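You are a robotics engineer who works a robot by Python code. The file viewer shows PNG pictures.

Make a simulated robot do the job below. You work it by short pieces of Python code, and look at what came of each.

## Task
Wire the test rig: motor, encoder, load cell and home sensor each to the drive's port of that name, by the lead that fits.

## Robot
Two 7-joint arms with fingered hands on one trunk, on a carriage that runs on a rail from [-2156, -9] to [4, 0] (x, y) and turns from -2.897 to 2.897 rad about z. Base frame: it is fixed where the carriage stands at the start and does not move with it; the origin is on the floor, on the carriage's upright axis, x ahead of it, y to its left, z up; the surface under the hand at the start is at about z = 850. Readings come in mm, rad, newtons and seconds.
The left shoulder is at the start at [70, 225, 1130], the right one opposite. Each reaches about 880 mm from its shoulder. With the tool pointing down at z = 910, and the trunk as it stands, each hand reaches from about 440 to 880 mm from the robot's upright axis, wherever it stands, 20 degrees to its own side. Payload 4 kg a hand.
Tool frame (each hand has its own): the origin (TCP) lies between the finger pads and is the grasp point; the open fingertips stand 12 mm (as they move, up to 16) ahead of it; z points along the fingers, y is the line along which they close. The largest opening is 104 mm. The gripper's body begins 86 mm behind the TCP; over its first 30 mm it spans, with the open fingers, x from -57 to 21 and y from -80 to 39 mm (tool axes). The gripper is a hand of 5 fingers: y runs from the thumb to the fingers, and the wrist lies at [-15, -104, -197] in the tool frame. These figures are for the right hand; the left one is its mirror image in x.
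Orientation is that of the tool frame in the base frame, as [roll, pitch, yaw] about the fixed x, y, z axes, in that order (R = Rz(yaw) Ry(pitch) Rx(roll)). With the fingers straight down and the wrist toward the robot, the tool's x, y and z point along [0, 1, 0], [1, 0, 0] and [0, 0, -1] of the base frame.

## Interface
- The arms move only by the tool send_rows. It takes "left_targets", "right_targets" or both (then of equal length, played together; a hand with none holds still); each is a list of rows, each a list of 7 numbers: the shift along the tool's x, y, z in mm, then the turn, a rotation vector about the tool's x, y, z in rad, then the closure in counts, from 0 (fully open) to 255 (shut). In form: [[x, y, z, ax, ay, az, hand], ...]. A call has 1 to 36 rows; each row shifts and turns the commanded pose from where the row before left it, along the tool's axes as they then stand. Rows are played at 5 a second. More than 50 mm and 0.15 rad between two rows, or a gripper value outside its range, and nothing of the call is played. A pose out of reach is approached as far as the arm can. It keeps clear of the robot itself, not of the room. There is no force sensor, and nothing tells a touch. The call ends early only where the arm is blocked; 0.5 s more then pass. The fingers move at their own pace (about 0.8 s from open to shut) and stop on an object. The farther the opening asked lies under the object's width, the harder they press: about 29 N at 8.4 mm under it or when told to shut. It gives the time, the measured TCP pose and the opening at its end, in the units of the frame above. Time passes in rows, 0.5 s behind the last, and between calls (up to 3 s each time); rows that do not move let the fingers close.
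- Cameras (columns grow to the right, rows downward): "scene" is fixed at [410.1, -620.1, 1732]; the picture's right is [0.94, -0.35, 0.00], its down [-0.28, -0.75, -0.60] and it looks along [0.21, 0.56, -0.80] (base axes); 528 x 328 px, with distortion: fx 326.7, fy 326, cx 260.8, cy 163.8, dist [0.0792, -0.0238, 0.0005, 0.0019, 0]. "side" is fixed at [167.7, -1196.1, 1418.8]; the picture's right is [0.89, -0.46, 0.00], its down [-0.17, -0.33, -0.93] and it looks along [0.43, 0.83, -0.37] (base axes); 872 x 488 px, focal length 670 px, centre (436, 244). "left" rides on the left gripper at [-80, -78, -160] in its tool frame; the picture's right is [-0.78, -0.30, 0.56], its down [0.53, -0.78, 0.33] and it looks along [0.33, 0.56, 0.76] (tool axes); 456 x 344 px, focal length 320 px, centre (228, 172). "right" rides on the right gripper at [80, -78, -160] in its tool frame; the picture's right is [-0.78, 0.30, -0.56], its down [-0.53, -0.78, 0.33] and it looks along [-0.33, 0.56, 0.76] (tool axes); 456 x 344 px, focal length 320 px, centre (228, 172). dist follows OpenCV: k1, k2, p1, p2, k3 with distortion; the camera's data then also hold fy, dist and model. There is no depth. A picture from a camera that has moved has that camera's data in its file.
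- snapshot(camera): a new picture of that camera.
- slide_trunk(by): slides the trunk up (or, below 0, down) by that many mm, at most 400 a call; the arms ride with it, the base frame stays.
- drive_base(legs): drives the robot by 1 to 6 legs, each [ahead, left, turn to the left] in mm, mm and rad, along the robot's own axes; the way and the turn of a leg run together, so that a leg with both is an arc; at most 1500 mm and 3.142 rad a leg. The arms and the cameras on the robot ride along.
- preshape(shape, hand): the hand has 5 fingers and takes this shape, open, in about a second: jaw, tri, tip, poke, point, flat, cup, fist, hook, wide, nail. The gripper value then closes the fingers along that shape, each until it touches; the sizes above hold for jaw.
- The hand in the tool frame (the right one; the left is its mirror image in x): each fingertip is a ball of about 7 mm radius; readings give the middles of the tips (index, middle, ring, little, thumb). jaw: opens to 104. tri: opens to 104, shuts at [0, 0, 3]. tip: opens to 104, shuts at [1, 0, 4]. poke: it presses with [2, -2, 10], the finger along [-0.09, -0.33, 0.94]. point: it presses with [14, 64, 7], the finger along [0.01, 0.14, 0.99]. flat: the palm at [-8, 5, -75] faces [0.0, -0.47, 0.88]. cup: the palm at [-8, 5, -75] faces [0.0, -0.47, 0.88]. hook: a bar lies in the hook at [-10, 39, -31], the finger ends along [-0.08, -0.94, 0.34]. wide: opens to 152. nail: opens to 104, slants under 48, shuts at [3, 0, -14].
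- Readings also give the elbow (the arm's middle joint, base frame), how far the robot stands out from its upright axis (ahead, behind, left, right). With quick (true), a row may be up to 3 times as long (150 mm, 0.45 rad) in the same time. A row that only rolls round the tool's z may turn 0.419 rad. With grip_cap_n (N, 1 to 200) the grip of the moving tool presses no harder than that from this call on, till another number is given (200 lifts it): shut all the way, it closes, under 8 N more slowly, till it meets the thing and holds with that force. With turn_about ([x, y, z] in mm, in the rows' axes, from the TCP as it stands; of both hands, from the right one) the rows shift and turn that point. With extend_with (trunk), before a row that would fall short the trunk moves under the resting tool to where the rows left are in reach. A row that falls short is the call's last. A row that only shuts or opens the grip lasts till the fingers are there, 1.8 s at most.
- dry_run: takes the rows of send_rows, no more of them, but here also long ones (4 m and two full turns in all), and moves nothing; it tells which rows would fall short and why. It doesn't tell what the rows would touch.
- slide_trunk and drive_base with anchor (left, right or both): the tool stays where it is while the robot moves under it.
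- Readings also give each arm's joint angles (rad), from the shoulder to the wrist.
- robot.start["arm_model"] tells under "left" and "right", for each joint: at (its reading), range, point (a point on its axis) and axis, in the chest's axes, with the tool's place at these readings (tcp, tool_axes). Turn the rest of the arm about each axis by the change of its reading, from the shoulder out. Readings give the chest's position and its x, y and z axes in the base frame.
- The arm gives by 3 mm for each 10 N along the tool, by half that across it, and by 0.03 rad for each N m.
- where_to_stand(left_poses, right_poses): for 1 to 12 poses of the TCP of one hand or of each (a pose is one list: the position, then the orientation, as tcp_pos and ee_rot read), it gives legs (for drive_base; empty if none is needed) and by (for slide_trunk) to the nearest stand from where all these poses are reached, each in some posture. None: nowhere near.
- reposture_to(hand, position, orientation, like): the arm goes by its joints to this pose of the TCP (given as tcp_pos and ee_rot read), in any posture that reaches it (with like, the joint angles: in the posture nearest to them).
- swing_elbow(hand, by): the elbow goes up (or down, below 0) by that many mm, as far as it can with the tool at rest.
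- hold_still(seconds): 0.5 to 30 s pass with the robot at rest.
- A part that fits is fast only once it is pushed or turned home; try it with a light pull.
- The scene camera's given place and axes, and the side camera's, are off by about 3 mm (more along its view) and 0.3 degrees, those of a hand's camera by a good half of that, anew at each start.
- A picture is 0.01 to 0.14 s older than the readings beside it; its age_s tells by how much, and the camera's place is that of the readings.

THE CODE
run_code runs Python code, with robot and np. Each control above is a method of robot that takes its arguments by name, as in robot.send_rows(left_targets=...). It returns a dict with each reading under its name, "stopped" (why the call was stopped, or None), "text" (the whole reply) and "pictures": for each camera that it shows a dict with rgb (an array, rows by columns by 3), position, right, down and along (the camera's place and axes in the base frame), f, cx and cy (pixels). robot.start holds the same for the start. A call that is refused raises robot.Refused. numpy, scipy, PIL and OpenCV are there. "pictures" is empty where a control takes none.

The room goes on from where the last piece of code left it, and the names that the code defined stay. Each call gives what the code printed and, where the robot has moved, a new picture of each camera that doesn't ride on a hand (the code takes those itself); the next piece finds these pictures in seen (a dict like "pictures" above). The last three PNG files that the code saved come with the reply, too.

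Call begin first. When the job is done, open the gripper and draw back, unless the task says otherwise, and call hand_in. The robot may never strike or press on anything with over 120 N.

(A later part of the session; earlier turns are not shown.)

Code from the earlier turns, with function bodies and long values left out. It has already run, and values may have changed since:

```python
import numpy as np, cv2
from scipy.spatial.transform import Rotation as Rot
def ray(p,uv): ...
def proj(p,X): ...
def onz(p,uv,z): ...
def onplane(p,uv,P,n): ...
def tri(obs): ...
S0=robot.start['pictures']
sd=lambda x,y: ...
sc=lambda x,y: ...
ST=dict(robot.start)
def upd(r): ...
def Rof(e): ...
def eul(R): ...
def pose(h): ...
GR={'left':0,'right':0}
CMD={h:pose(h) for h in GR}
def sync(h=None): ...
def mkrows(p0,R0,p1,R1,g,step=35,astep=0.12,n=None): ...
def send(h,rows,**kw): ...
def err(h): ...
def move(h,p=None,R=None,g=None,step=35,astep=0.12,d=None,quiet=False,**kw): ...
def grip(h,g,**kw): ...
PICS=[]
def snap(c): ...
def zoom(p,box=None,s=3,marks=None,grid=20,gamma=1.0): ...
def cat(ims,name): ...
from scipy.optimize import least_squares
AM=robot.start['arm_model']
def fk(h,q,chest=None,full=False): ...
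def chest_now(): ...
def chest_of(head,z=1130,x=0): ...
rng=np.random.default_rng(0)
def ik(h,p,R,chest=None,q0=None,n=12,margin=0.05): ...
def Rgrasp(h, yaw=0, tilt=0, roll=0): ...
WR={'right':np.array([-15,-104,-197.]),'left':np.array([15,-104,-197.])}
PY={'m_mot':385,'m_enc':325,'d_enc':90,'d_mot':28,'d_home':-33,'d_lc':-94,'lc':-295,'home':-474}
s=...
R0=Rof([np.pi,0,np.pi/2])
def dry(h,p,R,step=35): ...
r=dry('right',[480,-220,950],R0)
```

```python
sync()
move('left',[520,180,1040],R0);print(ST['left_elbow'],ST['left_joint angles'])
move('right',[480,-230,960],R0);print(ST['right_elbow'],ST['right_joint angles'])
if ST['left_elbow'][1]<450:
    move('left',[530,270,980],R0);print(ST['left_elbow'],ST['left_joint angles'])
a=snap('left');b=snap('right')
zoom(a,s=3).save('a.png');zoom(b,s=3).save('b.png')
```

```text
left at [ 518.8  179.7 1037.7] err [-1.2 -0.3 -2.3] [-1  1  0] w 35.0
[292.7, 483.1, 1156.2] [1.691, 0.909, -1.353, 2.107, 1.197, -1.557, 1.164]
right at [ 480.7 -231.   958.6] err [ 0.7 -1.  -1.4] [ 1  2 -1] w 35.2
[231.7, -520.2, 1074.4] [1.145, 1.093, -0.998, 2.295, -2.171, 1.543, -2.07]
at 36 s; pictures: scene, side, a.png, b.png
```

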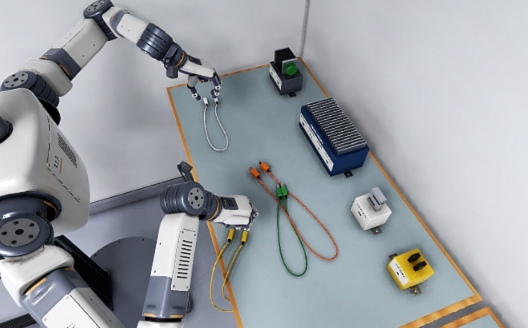

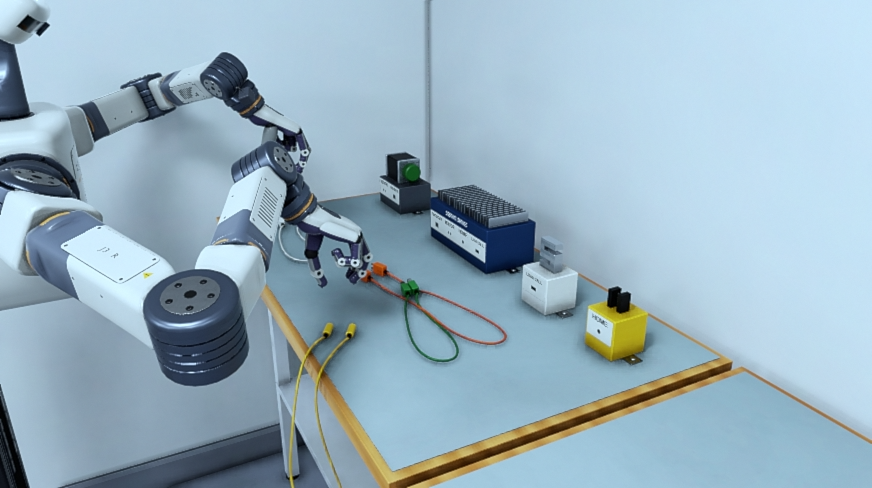

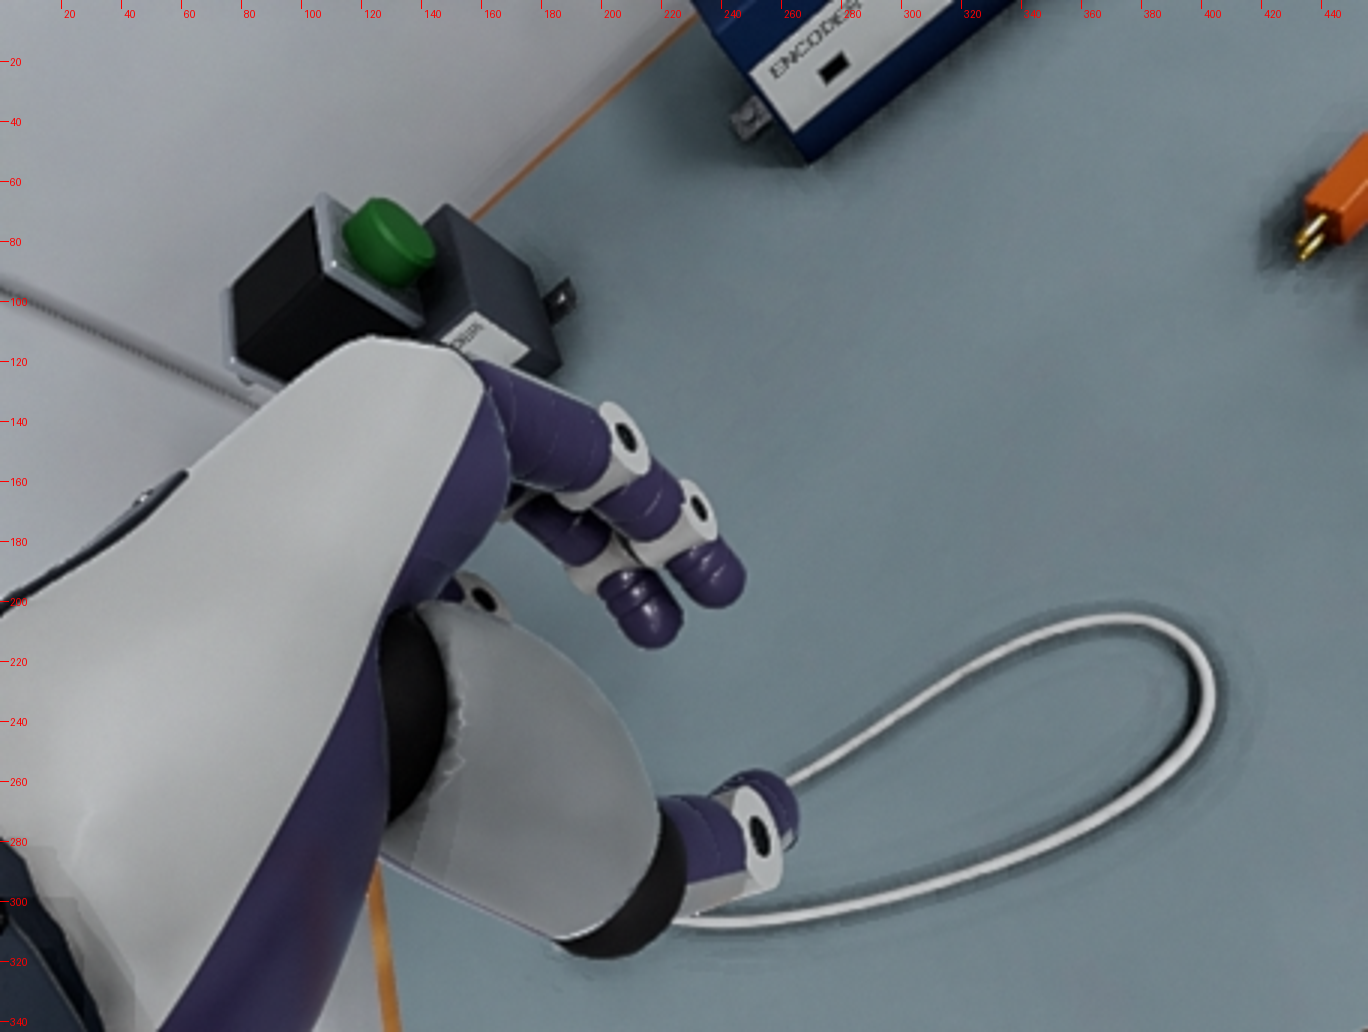

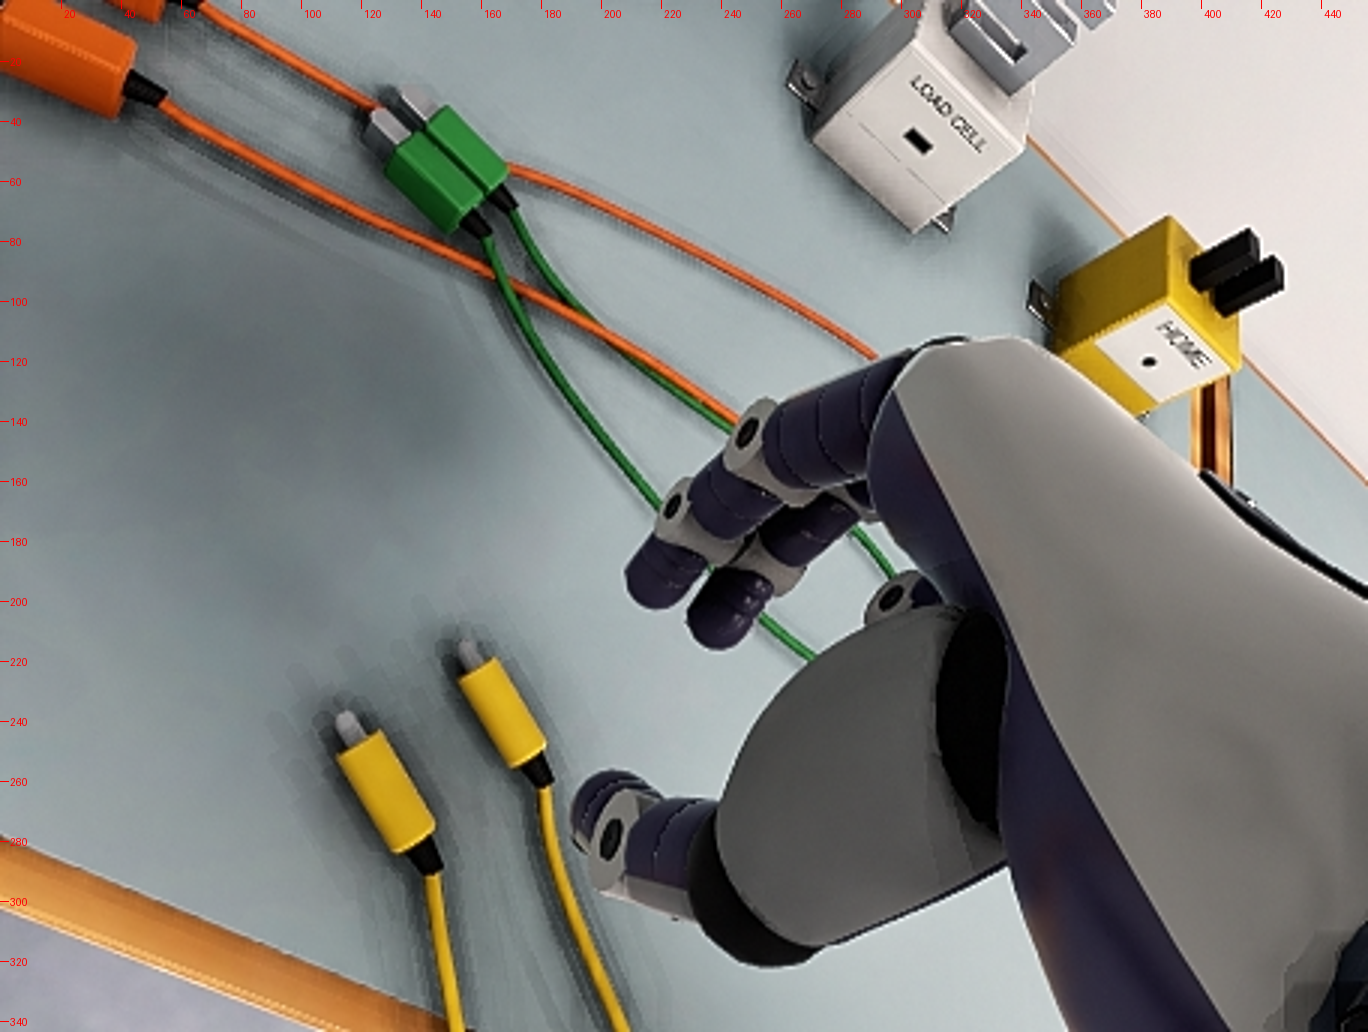

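```python
upd(robot.swing_elbow(hand='left',by=-120));print(ST['left_elbow'],ST['left_joint angles']);sync('left')
move('left',[500,200,1080]);print(ST['left_elbow'])
move('right',[560,-190,915]);b=snap('right')
move('right',[540,-80,915]);c=snap('right')
zoom(b,(0,0,300,240),s=5).save('a.png');zoom(c,(0,0,300,240),s=5).save('b.png')
print(b['id'],c['id'])
```

```text
[323.7, 428.2, 1039.3] [1.18, 0.696, -0.719, 2.108, 0.932, -1.932, 0.955]
left at [ 502.1  198.9 1080.7] err [ 2.1 -1.1  0.7] [1 0 2] w 35.1
[312.6, 461.7, 1096.9]
right at [ 561.1 -192.   914.6] err [ 1.1 -2.  -0.4] [-1  3 -1] w 35.7
right at [539.4 -81.7 914.9] err [-0.6 -1.7 -0.1] [ 1  2 -2] w 35.7
8 9
at 41 s; pictures: scene, side, a.png, b.png
```

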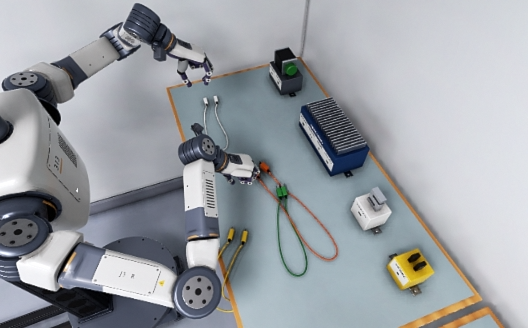

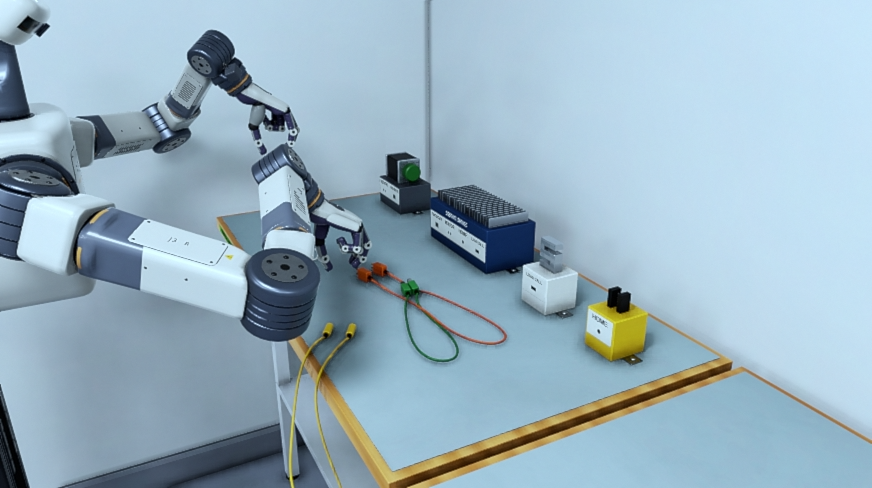

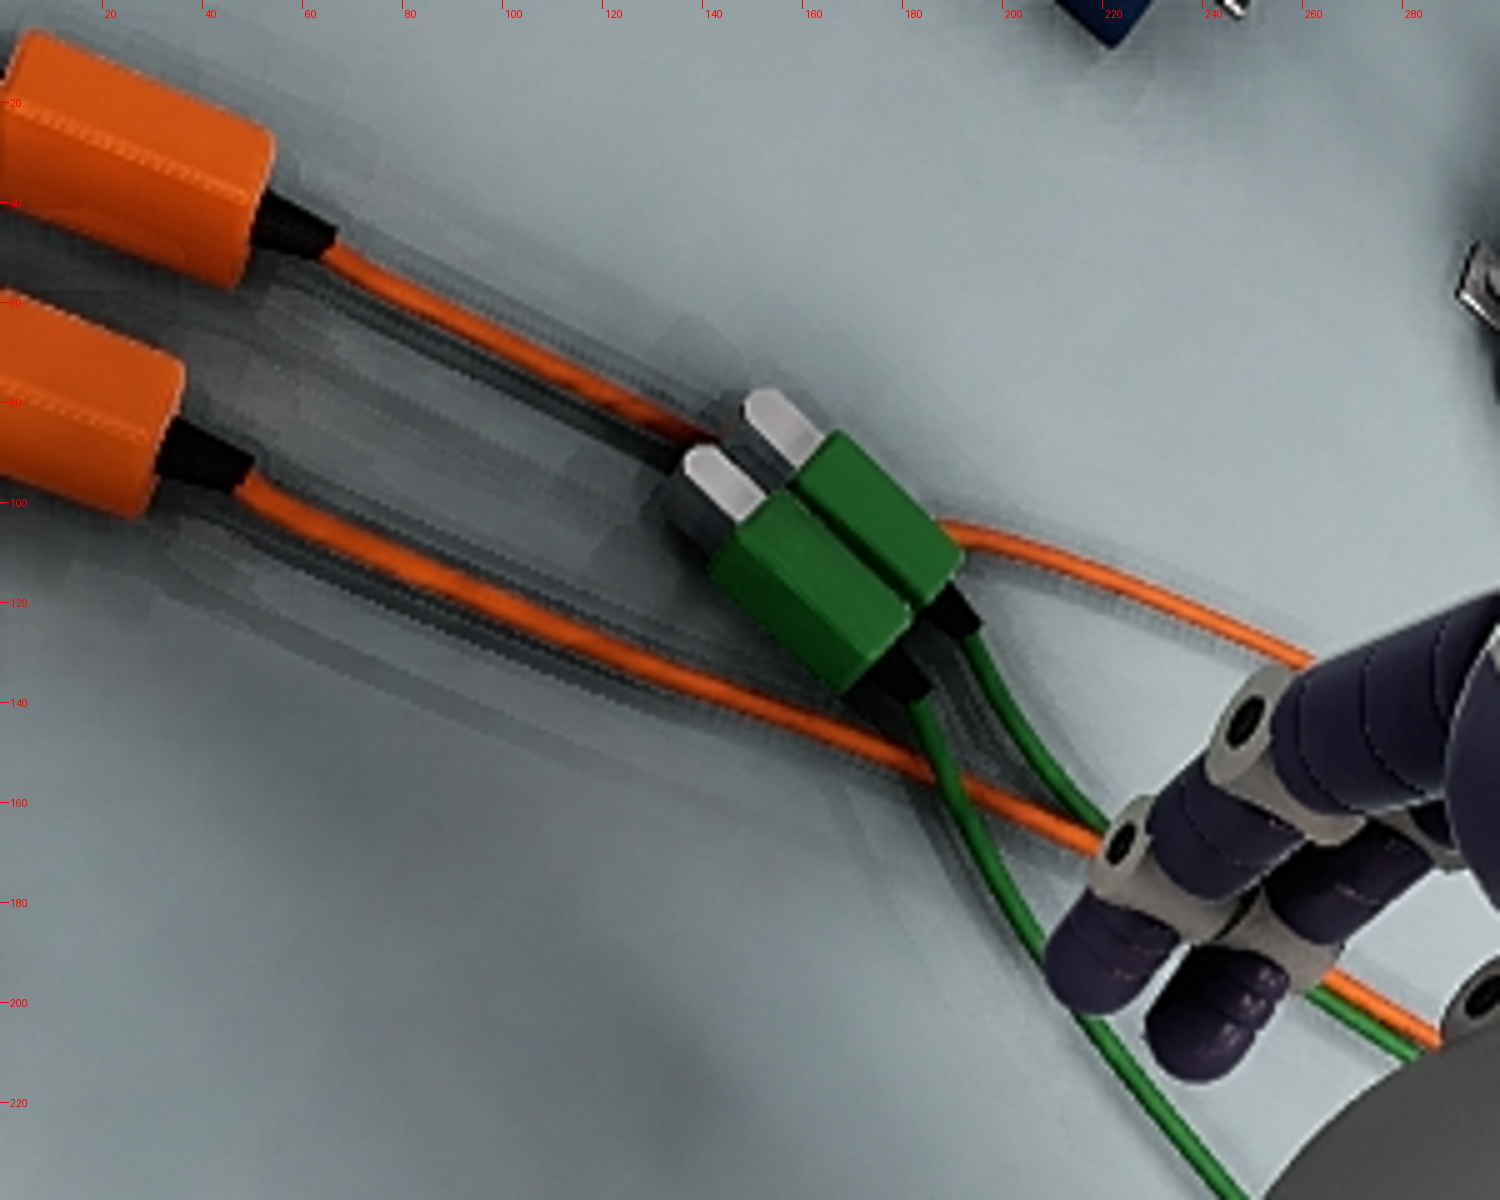

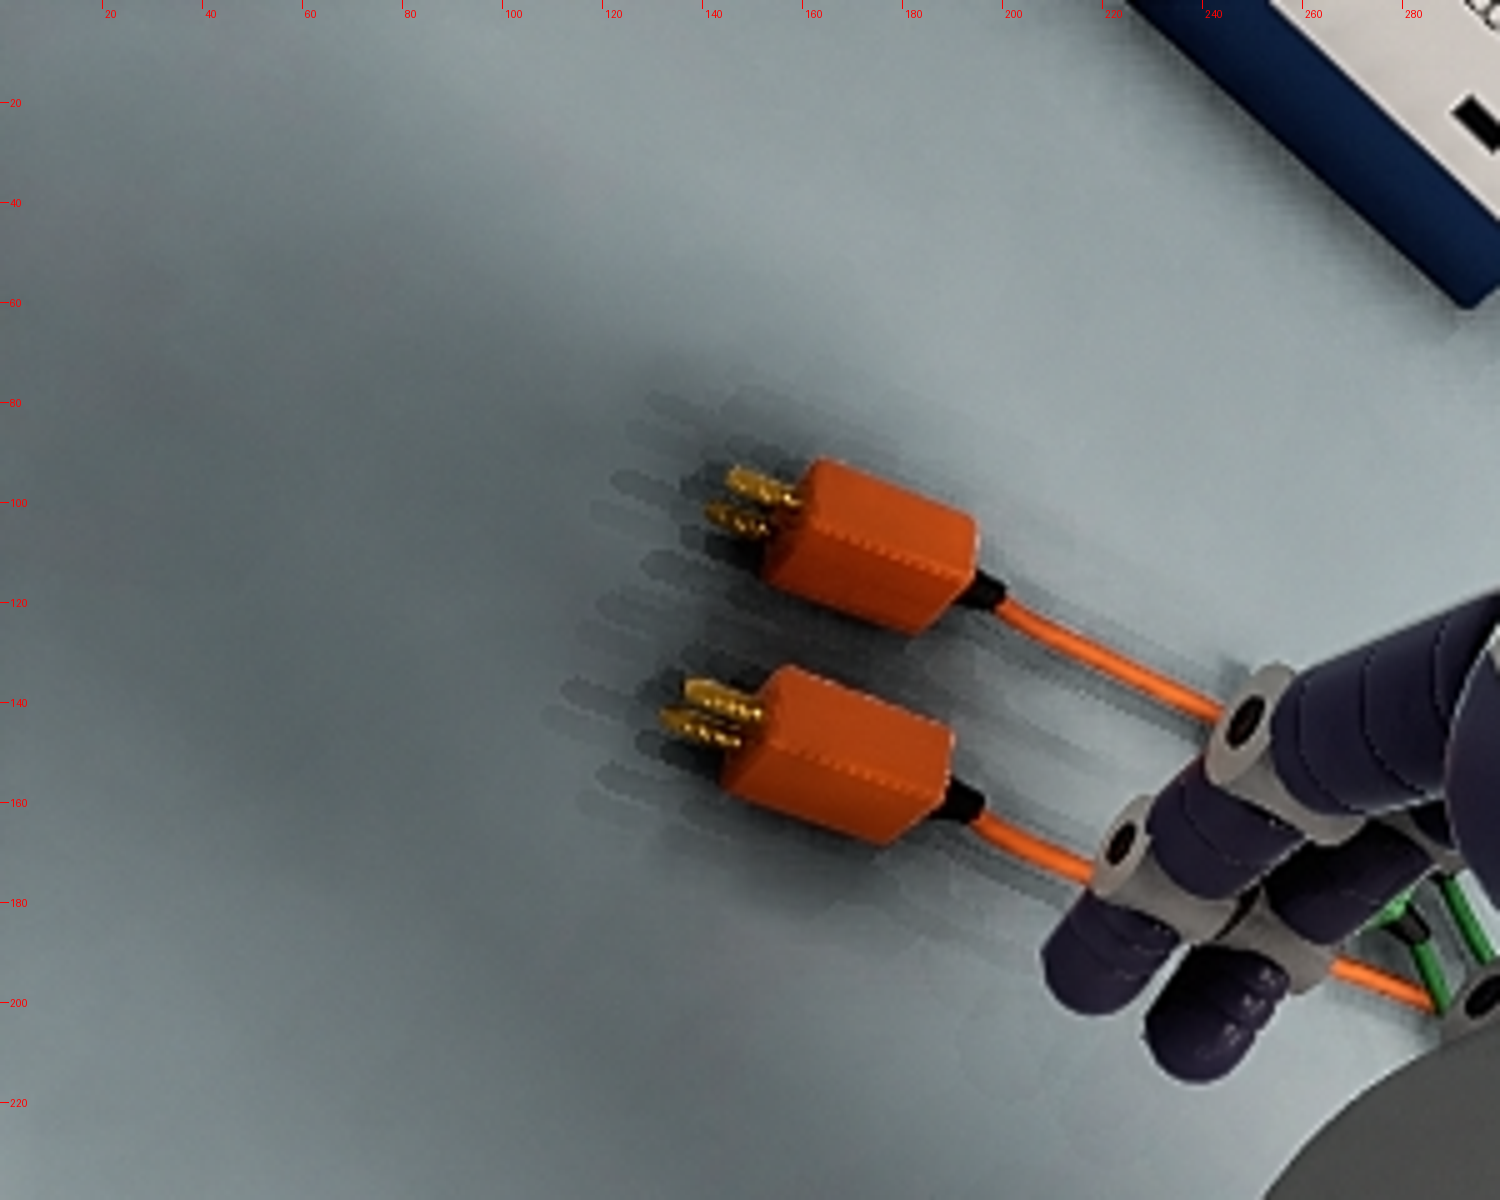

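```python
def RY(a): return Rot.from_euler('y',a).as_matrix()
def RZ(a): return Rot.from_euler('z',a).as_matrix()
def RX(a): return Rot.from_euler('x',a).as_matrix()
move('right',[600,-100,950],R0)
ims=[]
for p,R in [([730,-110,925],RY(-0.35)@R0),([740,-170,915],RZ(0.35)@RY(-0.5)@R0),([740,-330,915],RZ(0.1)@RY(-0.4)@R0),([740,-500,915],RZ(-0.1)@RY(-0.4)@R0)]:
    move('right',p,R);print(ST['right_elbow'])
    b=snap('right');ims.append(zoom(b,s=2));print(b['id'])
cat(ims[:2],'a.png');cat(ims[2:],'b.png')
```

```text
right at [ 600.2 -100.7  948.6] err [ 0.2 -0.7 -1.4] [0 4 2] w 35.7
right at [ 729.5 -109.3  925.3] err [-0.5  0.7  0.3] [-3  1 -1] w 35.7
[360.6, -368.6, 1026.7]
10
right at [ 741.2 -171.2  914.3] err [ 1.2 -1.2 -0.7] [-2 -3  1] w 35.7
[314.8, -443.3, 1032.6]
11
right at [ 744.9 -328.9  917.9] err [4.9 1.1 2.9] [-1 -2  3] w 35.7
[278.3, -486.7, 1059.6]
12
right at [ 742.9 -502.   914.4] err [ 2.9 -2.  -0.6] [2 0 6] w 35.7
[247.7, -510.0, 1073.9]
13
at 47 s; pictures: scene, side, a.png, b.png
```

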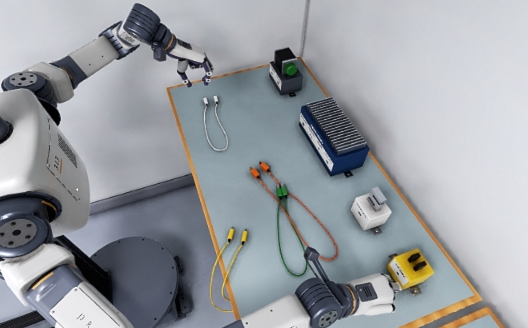

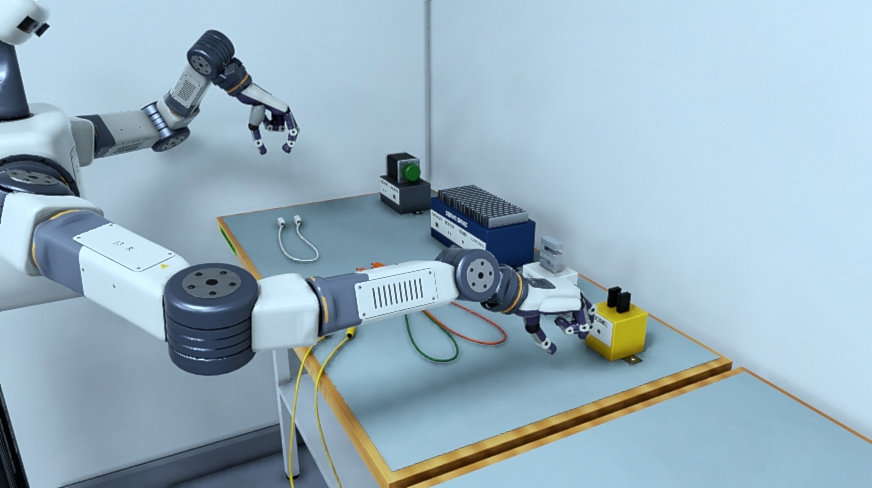

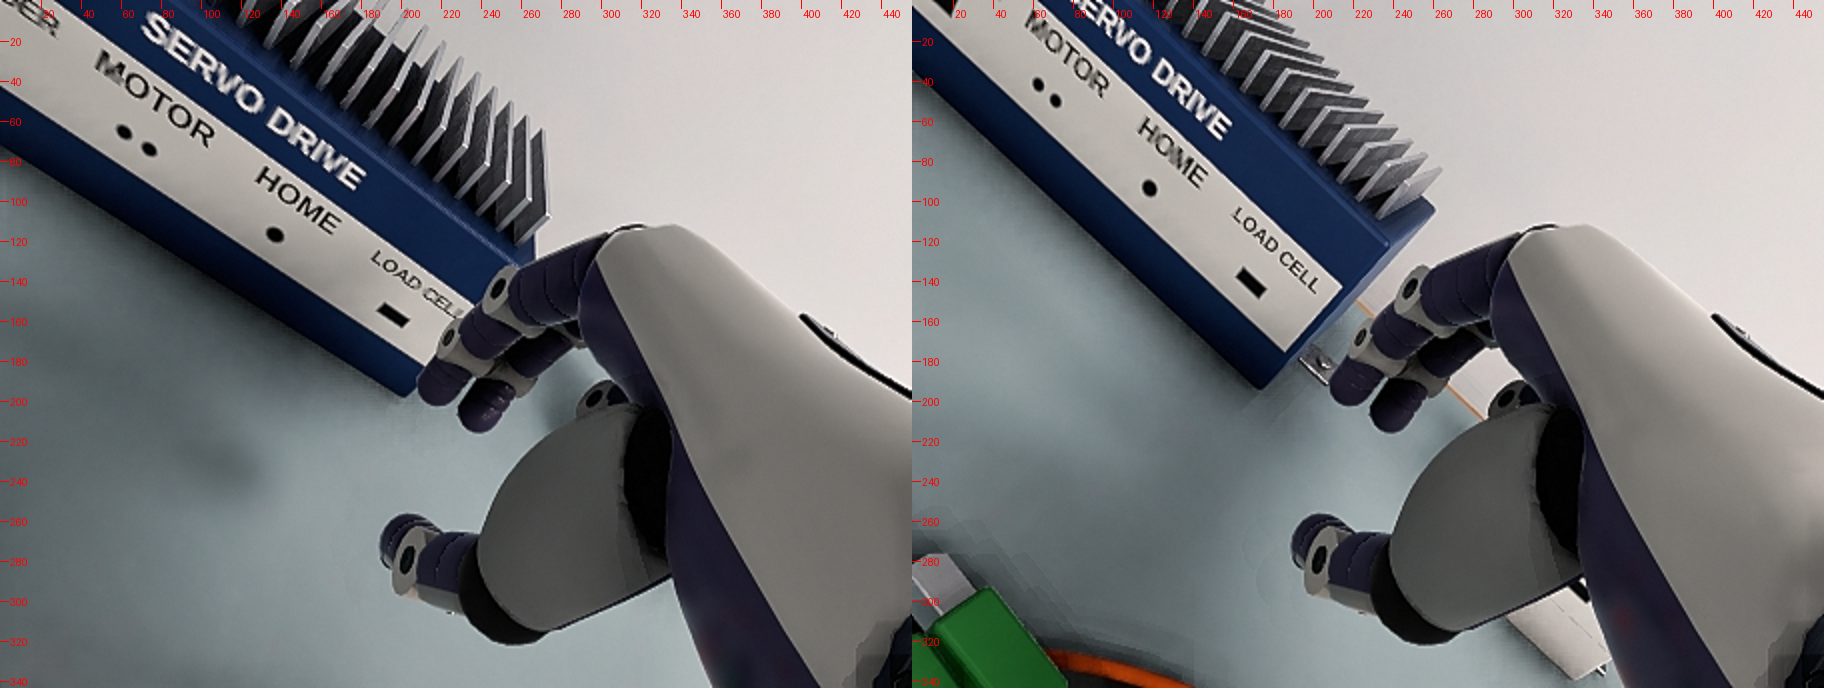

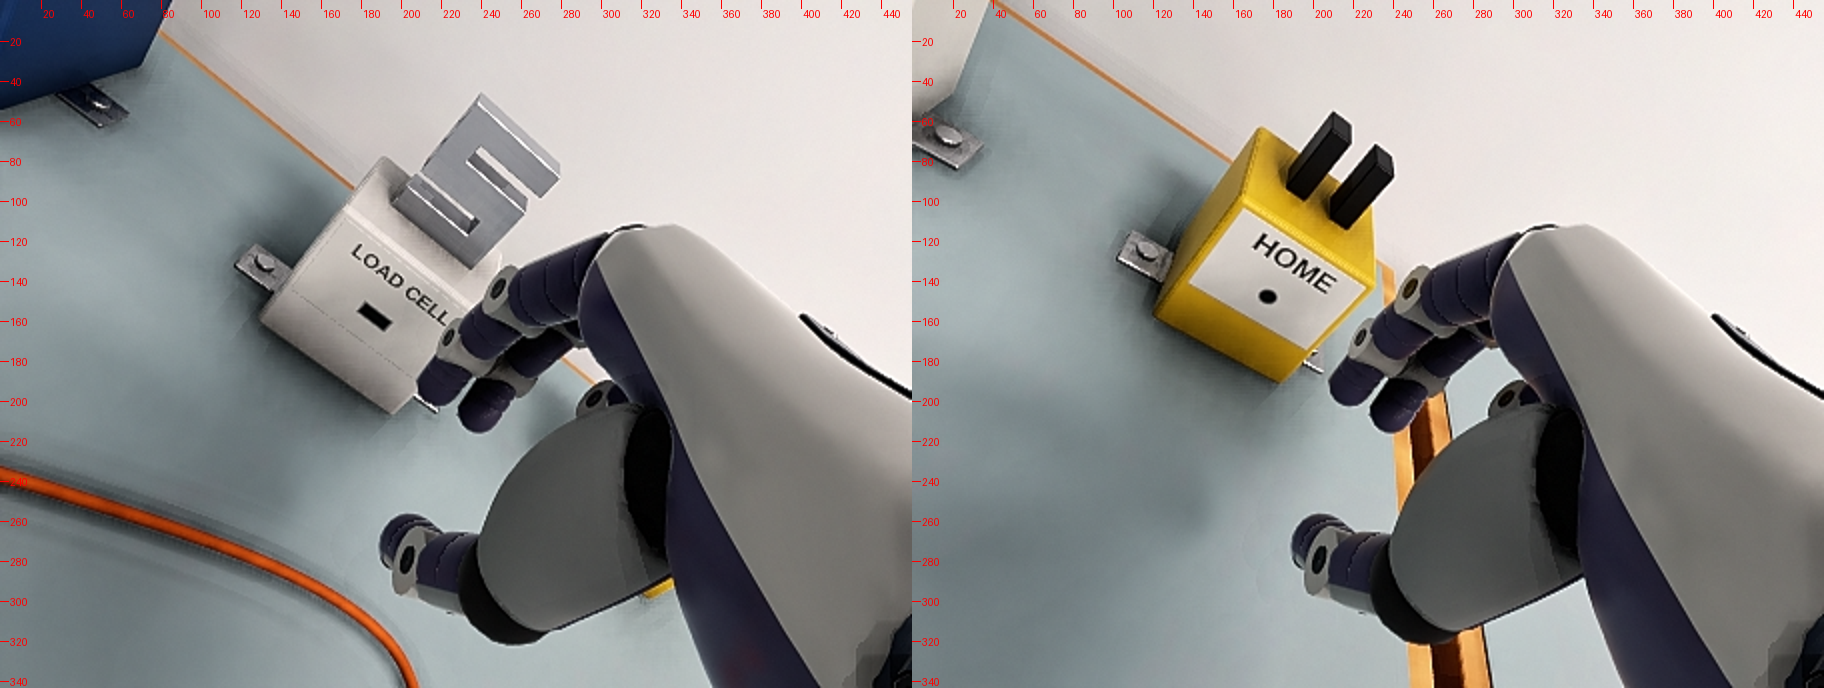

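```python
print(PICS[13]['tcp'][0])
for i in range(3):
    upd(robot.hold_still(seconds=0.5));print(ST['right_tcp_pos'],ST['right_ee_rot'],err('right'))
for i in range(3):
    move('right',d=[0,0,0])
ims=[]
move('right',[700,-480,930])
for p,R in [([720,-540,915],RZ(0.6)@RY(-0.3)@R0),([740,-400,925],RZ(0.5)@RY(-0.15)@R0),([720,-200,935],RZ(0.5)@RY(-0.1)@R0),([740,-30,925],RZ(0.1)@RY(-0.5)@R0)]:
    move('right',p,R);print(ST['right_elbow'])
    b=snap('right');ims.append(zoom(b,s=2));print(b['id'],b['tcp'][0]-CMD['right'][0])
cat(ims[:2],'a.png');cat(ims[2:],'b.png')
```

```text
[ 742.9 -502.   914.4]
[742.8, -501.9, 914.2] [2.744, 0.0, 1.476] (array([ 2.8, -1.9, -0.8]), array([0.  , 0.  , 0.01]))
[742.8, -502.0, 914.2] [2.744, 0.0, 1.476] (array([ 2.8, -2. , -0.8]), array([0.  , 0.  , 0.01]))
[742.8, -502.1, 914.3] [2.742, 0.0, 1.476] (array([ 2.8, -2.1, -0.7]), array([0.  , 0.  , 0.01]))
right at [ 742.8 -502.1  914.3] err [ 2.8 -2.1 -0.7] [0 0 5] w 35.7
right at [ 742.8 -502.1  914.2] err [ 2.8 -2.1 -0.8] [0 0 5] w 35.7
right at [ 742.8 -502.1  914.2] err [ 2.8 -2.1 -0.8] [0 0 5] w 35.7
right at [ 701.3 -480.5  930.4] err [ 1.3 -0.5  0.4] [-1 -2  1] w 35.7
right at [ 704.5 -492.8  928.1] err [-15.5  47.2  13.1] [  17  -84 -554] w 35.7
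[215.1, -529.7, 1087.0]
14 [-15.5  47.2  13.1]
right at [ 795.7 -383.7  942.5] err [55.7 16.3 17.5] [  22  -83 -555] w 35.7
[330.1, -438.7, 1095.6]
15 [55.7 16.3 17.5]
STOPPED: stopped in row 6 (right hand): the arm was blocked; the commanded pose is now the measured one
right at [ 829.2 -309.8  959.1] err [ 109.2 -109.8   24.1] [  10 -110 -626] w 28.2
[377.6, -364.7, 1109.7]
16 [0. 0. 0.]
STOPPED: stopped in row 4 (right hand): the arm was blocked; the commanded pose is now the measured one
right at [ 807.8 -267.   953.7] err [  67.8 -237.    28.7] [  13  214 -302] w 52.1
[366.3, -390.1, 1103.0]
17 [0. 0. 0.]
at 57 s; pictures: scene, side, a.png, b.png
```

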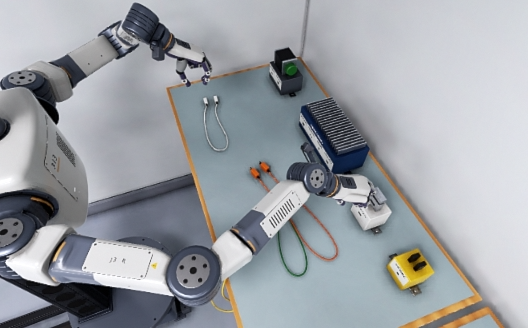

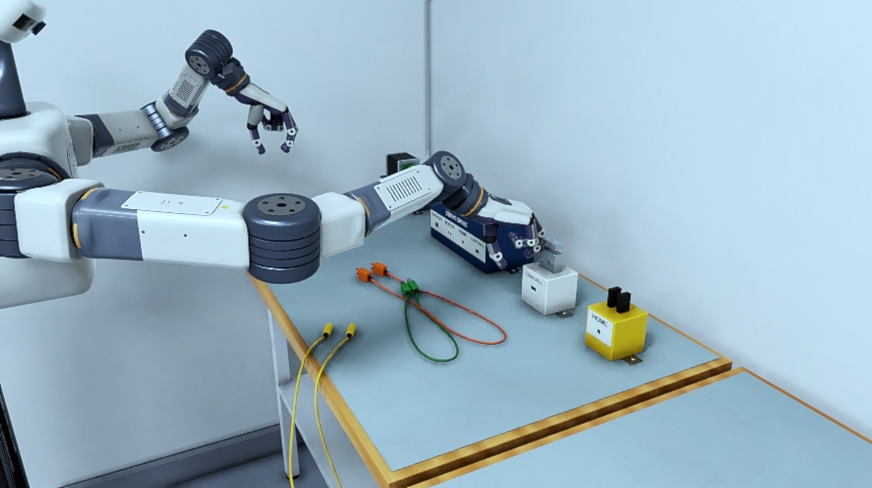

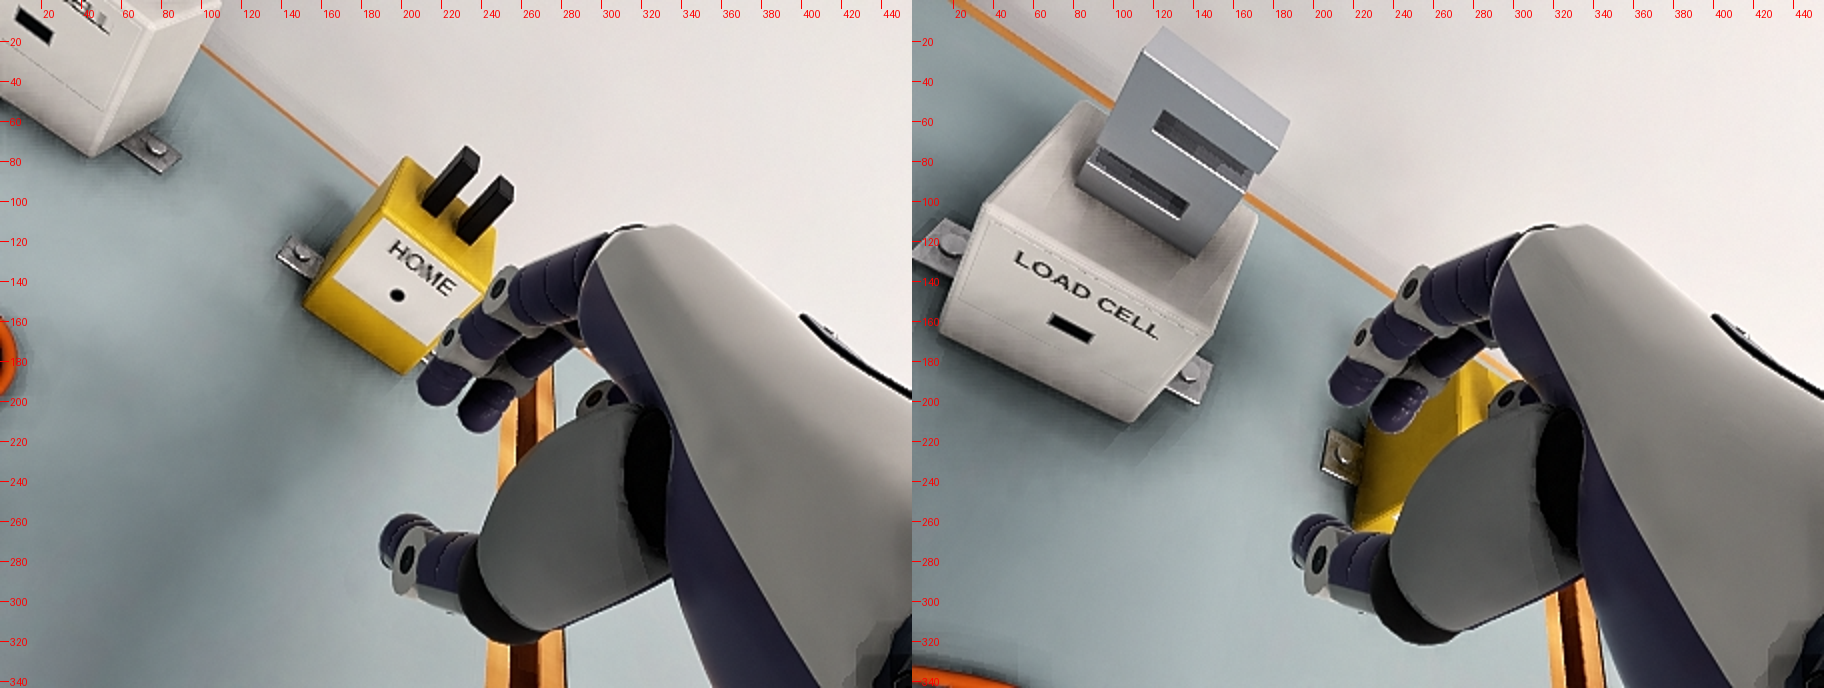

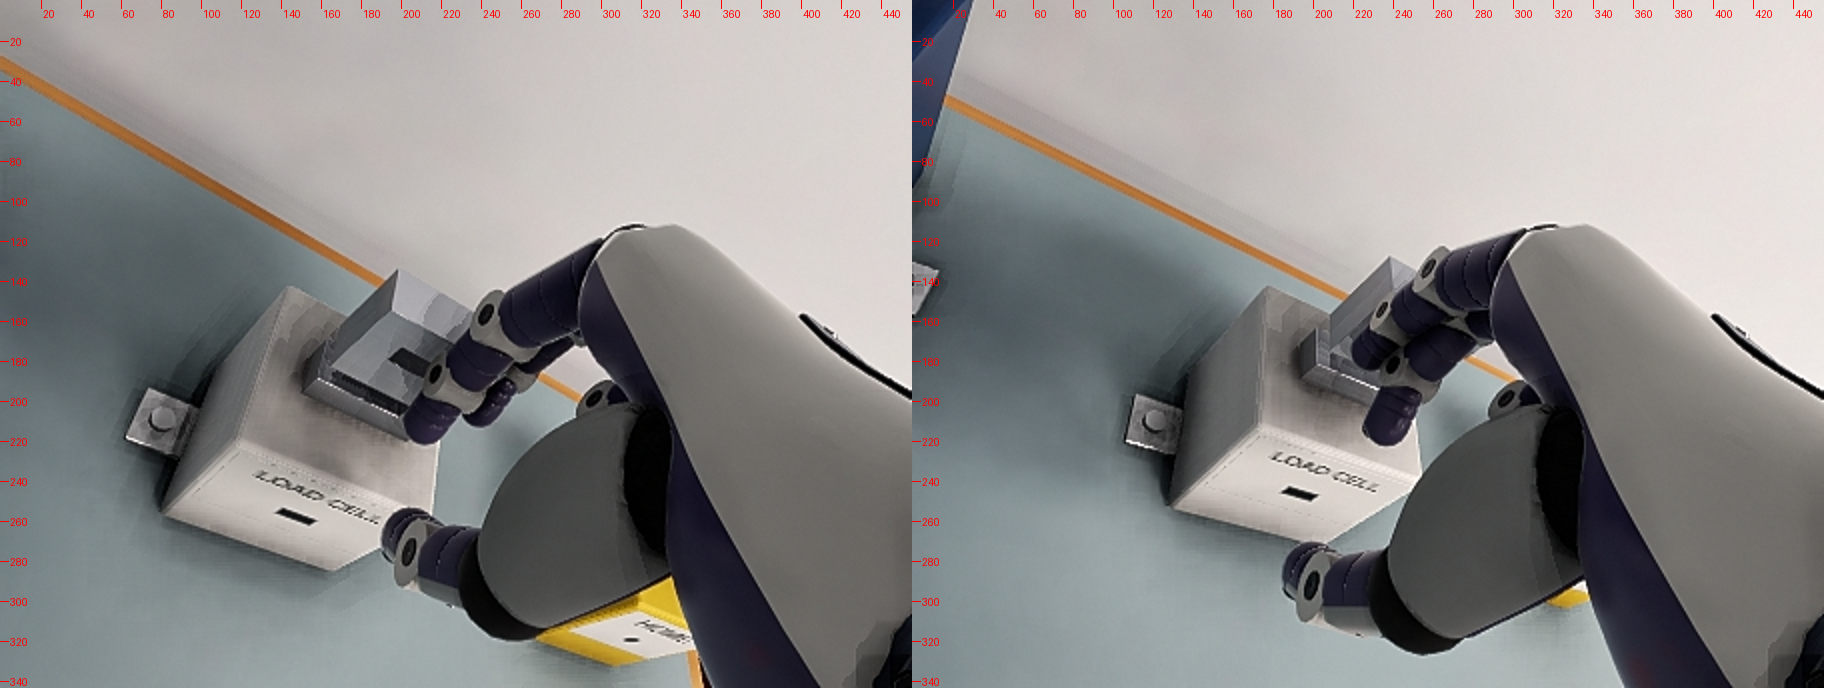

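```python
class Abort(Exception): pass
LAST={}
def dryrows(h,rows):
    if len(rows)>36:
        return None
    r=robot.dry_run(**{h+'_targets':rows})
    return r
def move(h,p=None,R=None,g=None,step=35,astep=0.12,d=None,quiet=False,tol=7,check=True,**kw):
    # rows are built from the measured pose, so errors do not add up
    p0,R0_=pose(h)
    pc,Rc=CMD[h]
    p=pc.copy() if p is None else np.array(p,float)
    if d is not None: p=p+np.array(d,float)
    R=Rc if R is None else R
    gg=GR[h] if g is None else g
    rows=mkrows(p0,R0_,p,R,gg,step,astep)
    if check:
        rr=rows if len(rows)<=36 else mkrows(p0,R0_,p,R,gg,n=36)
        t=robot.dry_run(**{h+'_targets':rr})['text']
        if 'every row is in reach' not in t: raise Abort('dry run: '+t)
    GR[h]=gg;CMD[h]=(p,R)
    for i in range(0,len(rows),36):
        r=upd(robot.send_rows(**{h+'_targets':rows[i:i+36]},**kw));LAST['r']=r
        if r.get('stopped') or 'short' in r['text']:
            sync(h);raise Abort(r['text'][:600])
    e=pose(h)[0]-p;er=Rot.from_matrix(pose(h)[1]@R.T).as_rotvec()
    if not quiet: print(h,'at',pose(h)[0],'err',e,np.round(er*1000).astype(int),'w',ST[h+'_width'],'elb',ST[h+'_elbow'])
    if np.linalg.norm(e)>tol or np.linalg.norm(er)>0.05:
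        sync(h);raise Abort('pose error %s %s\n%s'%(e,er,r['text'][:400]))
    return r
upd(robot.hold_still(seconds=0.5));sync()
print(pose('right'))
r=move('right',d=[-90,0,5],step=20)
print(r['text'])
b=snap('right');zoom(b,s=2).save('a.png')
s=snap('side');cat([zoom(S0['side'],(500,220,600,330),s=6),zoom(s,(500,220,600,330),s=6)],'b.png')
```

```text
(array([ 811.5, -274. ,  951.9]), array([[ 0.17,  0.95,  0.28],
       [ 0.99, -0.16, -0.06],
       [-0.01,  0.28, -0.96]]))
right at [ 723.  -280.2  952. ] err [ 1.5 -6.2 -4.9] [  1   4 -13] w 36.4 elb [314.2, -459.4, 1102.4]
Traceback (most recent call last):
  File "code11", line 34, in <module>
    r=move('right',d=[-90,0,5],step=20)
  File "code11", line 30, in move
    sync(h);raise Abort('pose error %s %s\n%s'%(e,er,r['text'][:400]))
            ^^^^^^^^^^^^^^^^^^^^^^^^^^^^^^^^^^^^^^^^^^^^^^^^^^^^^^^^^^
Abort: pose error [ 1.5 -6.2 -4.9] [ 0.    0.   -0.01]
t: 58.6
left_tcp_pos: [503.4, 195.1, 1079.2]
left_ee_rot: [3.141, 0.0, 1.563]
left_width: 35.1
left_shape: tri
left_fingertips: [[-9.5, 24.7, 4.1], [9.4, 24.1, 3.6], [25.6, -6.3, -55.9], [36.3, -7.9, -62.1], [0.0, -24.6, 3.2]]
left_joint angles: [1.372, 0.826, -0.822, 2.119, 1.129, -1.883, 1.014]
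left_elbow: [315.8, 461.0, 1099.5]
right_tcp_pos: [723.0, -280.2, 952.0]
right_ee_rot: [2.859, 0.009,
at 59 s; pictures: scene, side
```

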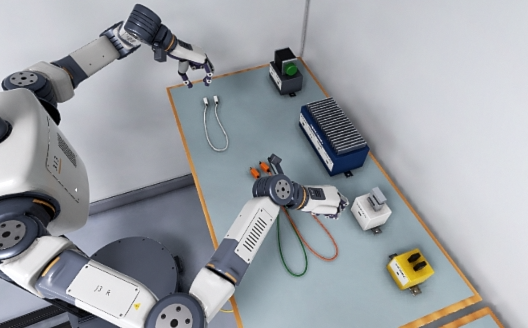

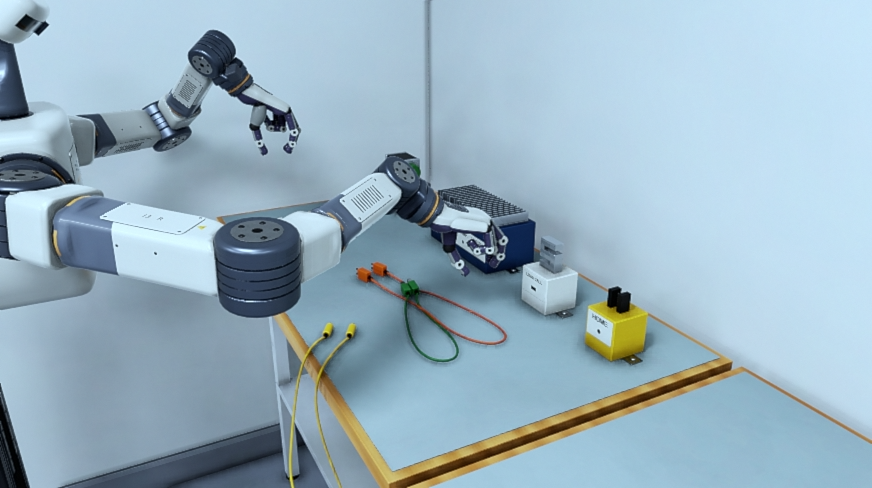

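```python
print(LAST['r']['text'])
b=snap('right');zoom(b,s=2).save('a.png')
s=snap('side');cat([zoom(S0['side'],(500,220,660,380),s=5),zoom(s,(500,220,660,380),s=5)],'b.png')
# what does a short row look like in dry_run
r=robot.dry_run(right_targets=mkrows(*pose('right'),np.array([720,-540,915.]),RZ(0.6)@RY(-0.3)@R0,170));print(r['text'])
```

```text
t: 58.6
left_tcp_pos: [503.4, 195.1, 1079.2]
left_ee_rot: [3.141, 0.0, 1.563]
left_width: 35.1
left_shape: tri
left_fingertips: [[-9.5, 24.7, 4.1], [9.4, 24.1, 3.6], [25.6, -6.3, -55.9], [36.3, -7.9, -62.1], [0.0, -24.6, 3.2]]
left_joint angles: [1.372, 0.826, -0.822, 2.119, 1.129, -1.883, 1.014]
left_elbow: [315.8, 461.0, 1099.5]
right_tcp_pos: [723.0, -280.2, 952.0]
right_ee_rot: [2.859, 0.009, 1.385]
right_width: 36.4
right_shape: tri
right_fingertips: [[9.3, 24.9, 4.1], [-10.3, 24.9, 4.1], [-24.9, -6.9, -55.8], [-37.0, -8.0, -62.8], [-0.5, -25.8, 3.1]]
right_joint angles: [1.436, 0.808, -1.431, 1.543, -2.459, 1.082, -2.051]
right_elbow: [314.2, -459.4, 1102.4]
right joints allow a turn about the tool's z of: [2.094, -0.524]
trunk travel left (down, up): [-628.0, 312.0]
robot x, y, heading: [-0.6, 2.1, -0.006]
stands out: [775.0, 2377.0, 542.0, 529.0]
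chest position: [0.4, -0.8, 1132.4]
chest axes: [[1.0, -0.0091, -0.0001], [0.0091, 1.0, -0.0001], [0.0001, 0.0001, 1.0]]
right hand would fall short: row 4, 5, 6, 7, 8 (row 4: joint 7 at its end (1 is at the shoulder); short by 6.0 mm and 0.017 rad; no clear posture reaches the last pose from here; it does with the tool turned by [-0.419, -0.279, -0.157] rad about the base axes; with extend_with the robot looks for a place from which the rows are in reach)
right fingertips at the last pose, as now bent (base frame): [[735.0, -518.0, 921.0], [746.0, -532.0, 921.0], [716.0, -573.0, 969.0], [720.0, -584.0, 974.0], [701.0, -553.0, 907.0]]
at 59 s; pictures: scene, side, a.png, b.png
```

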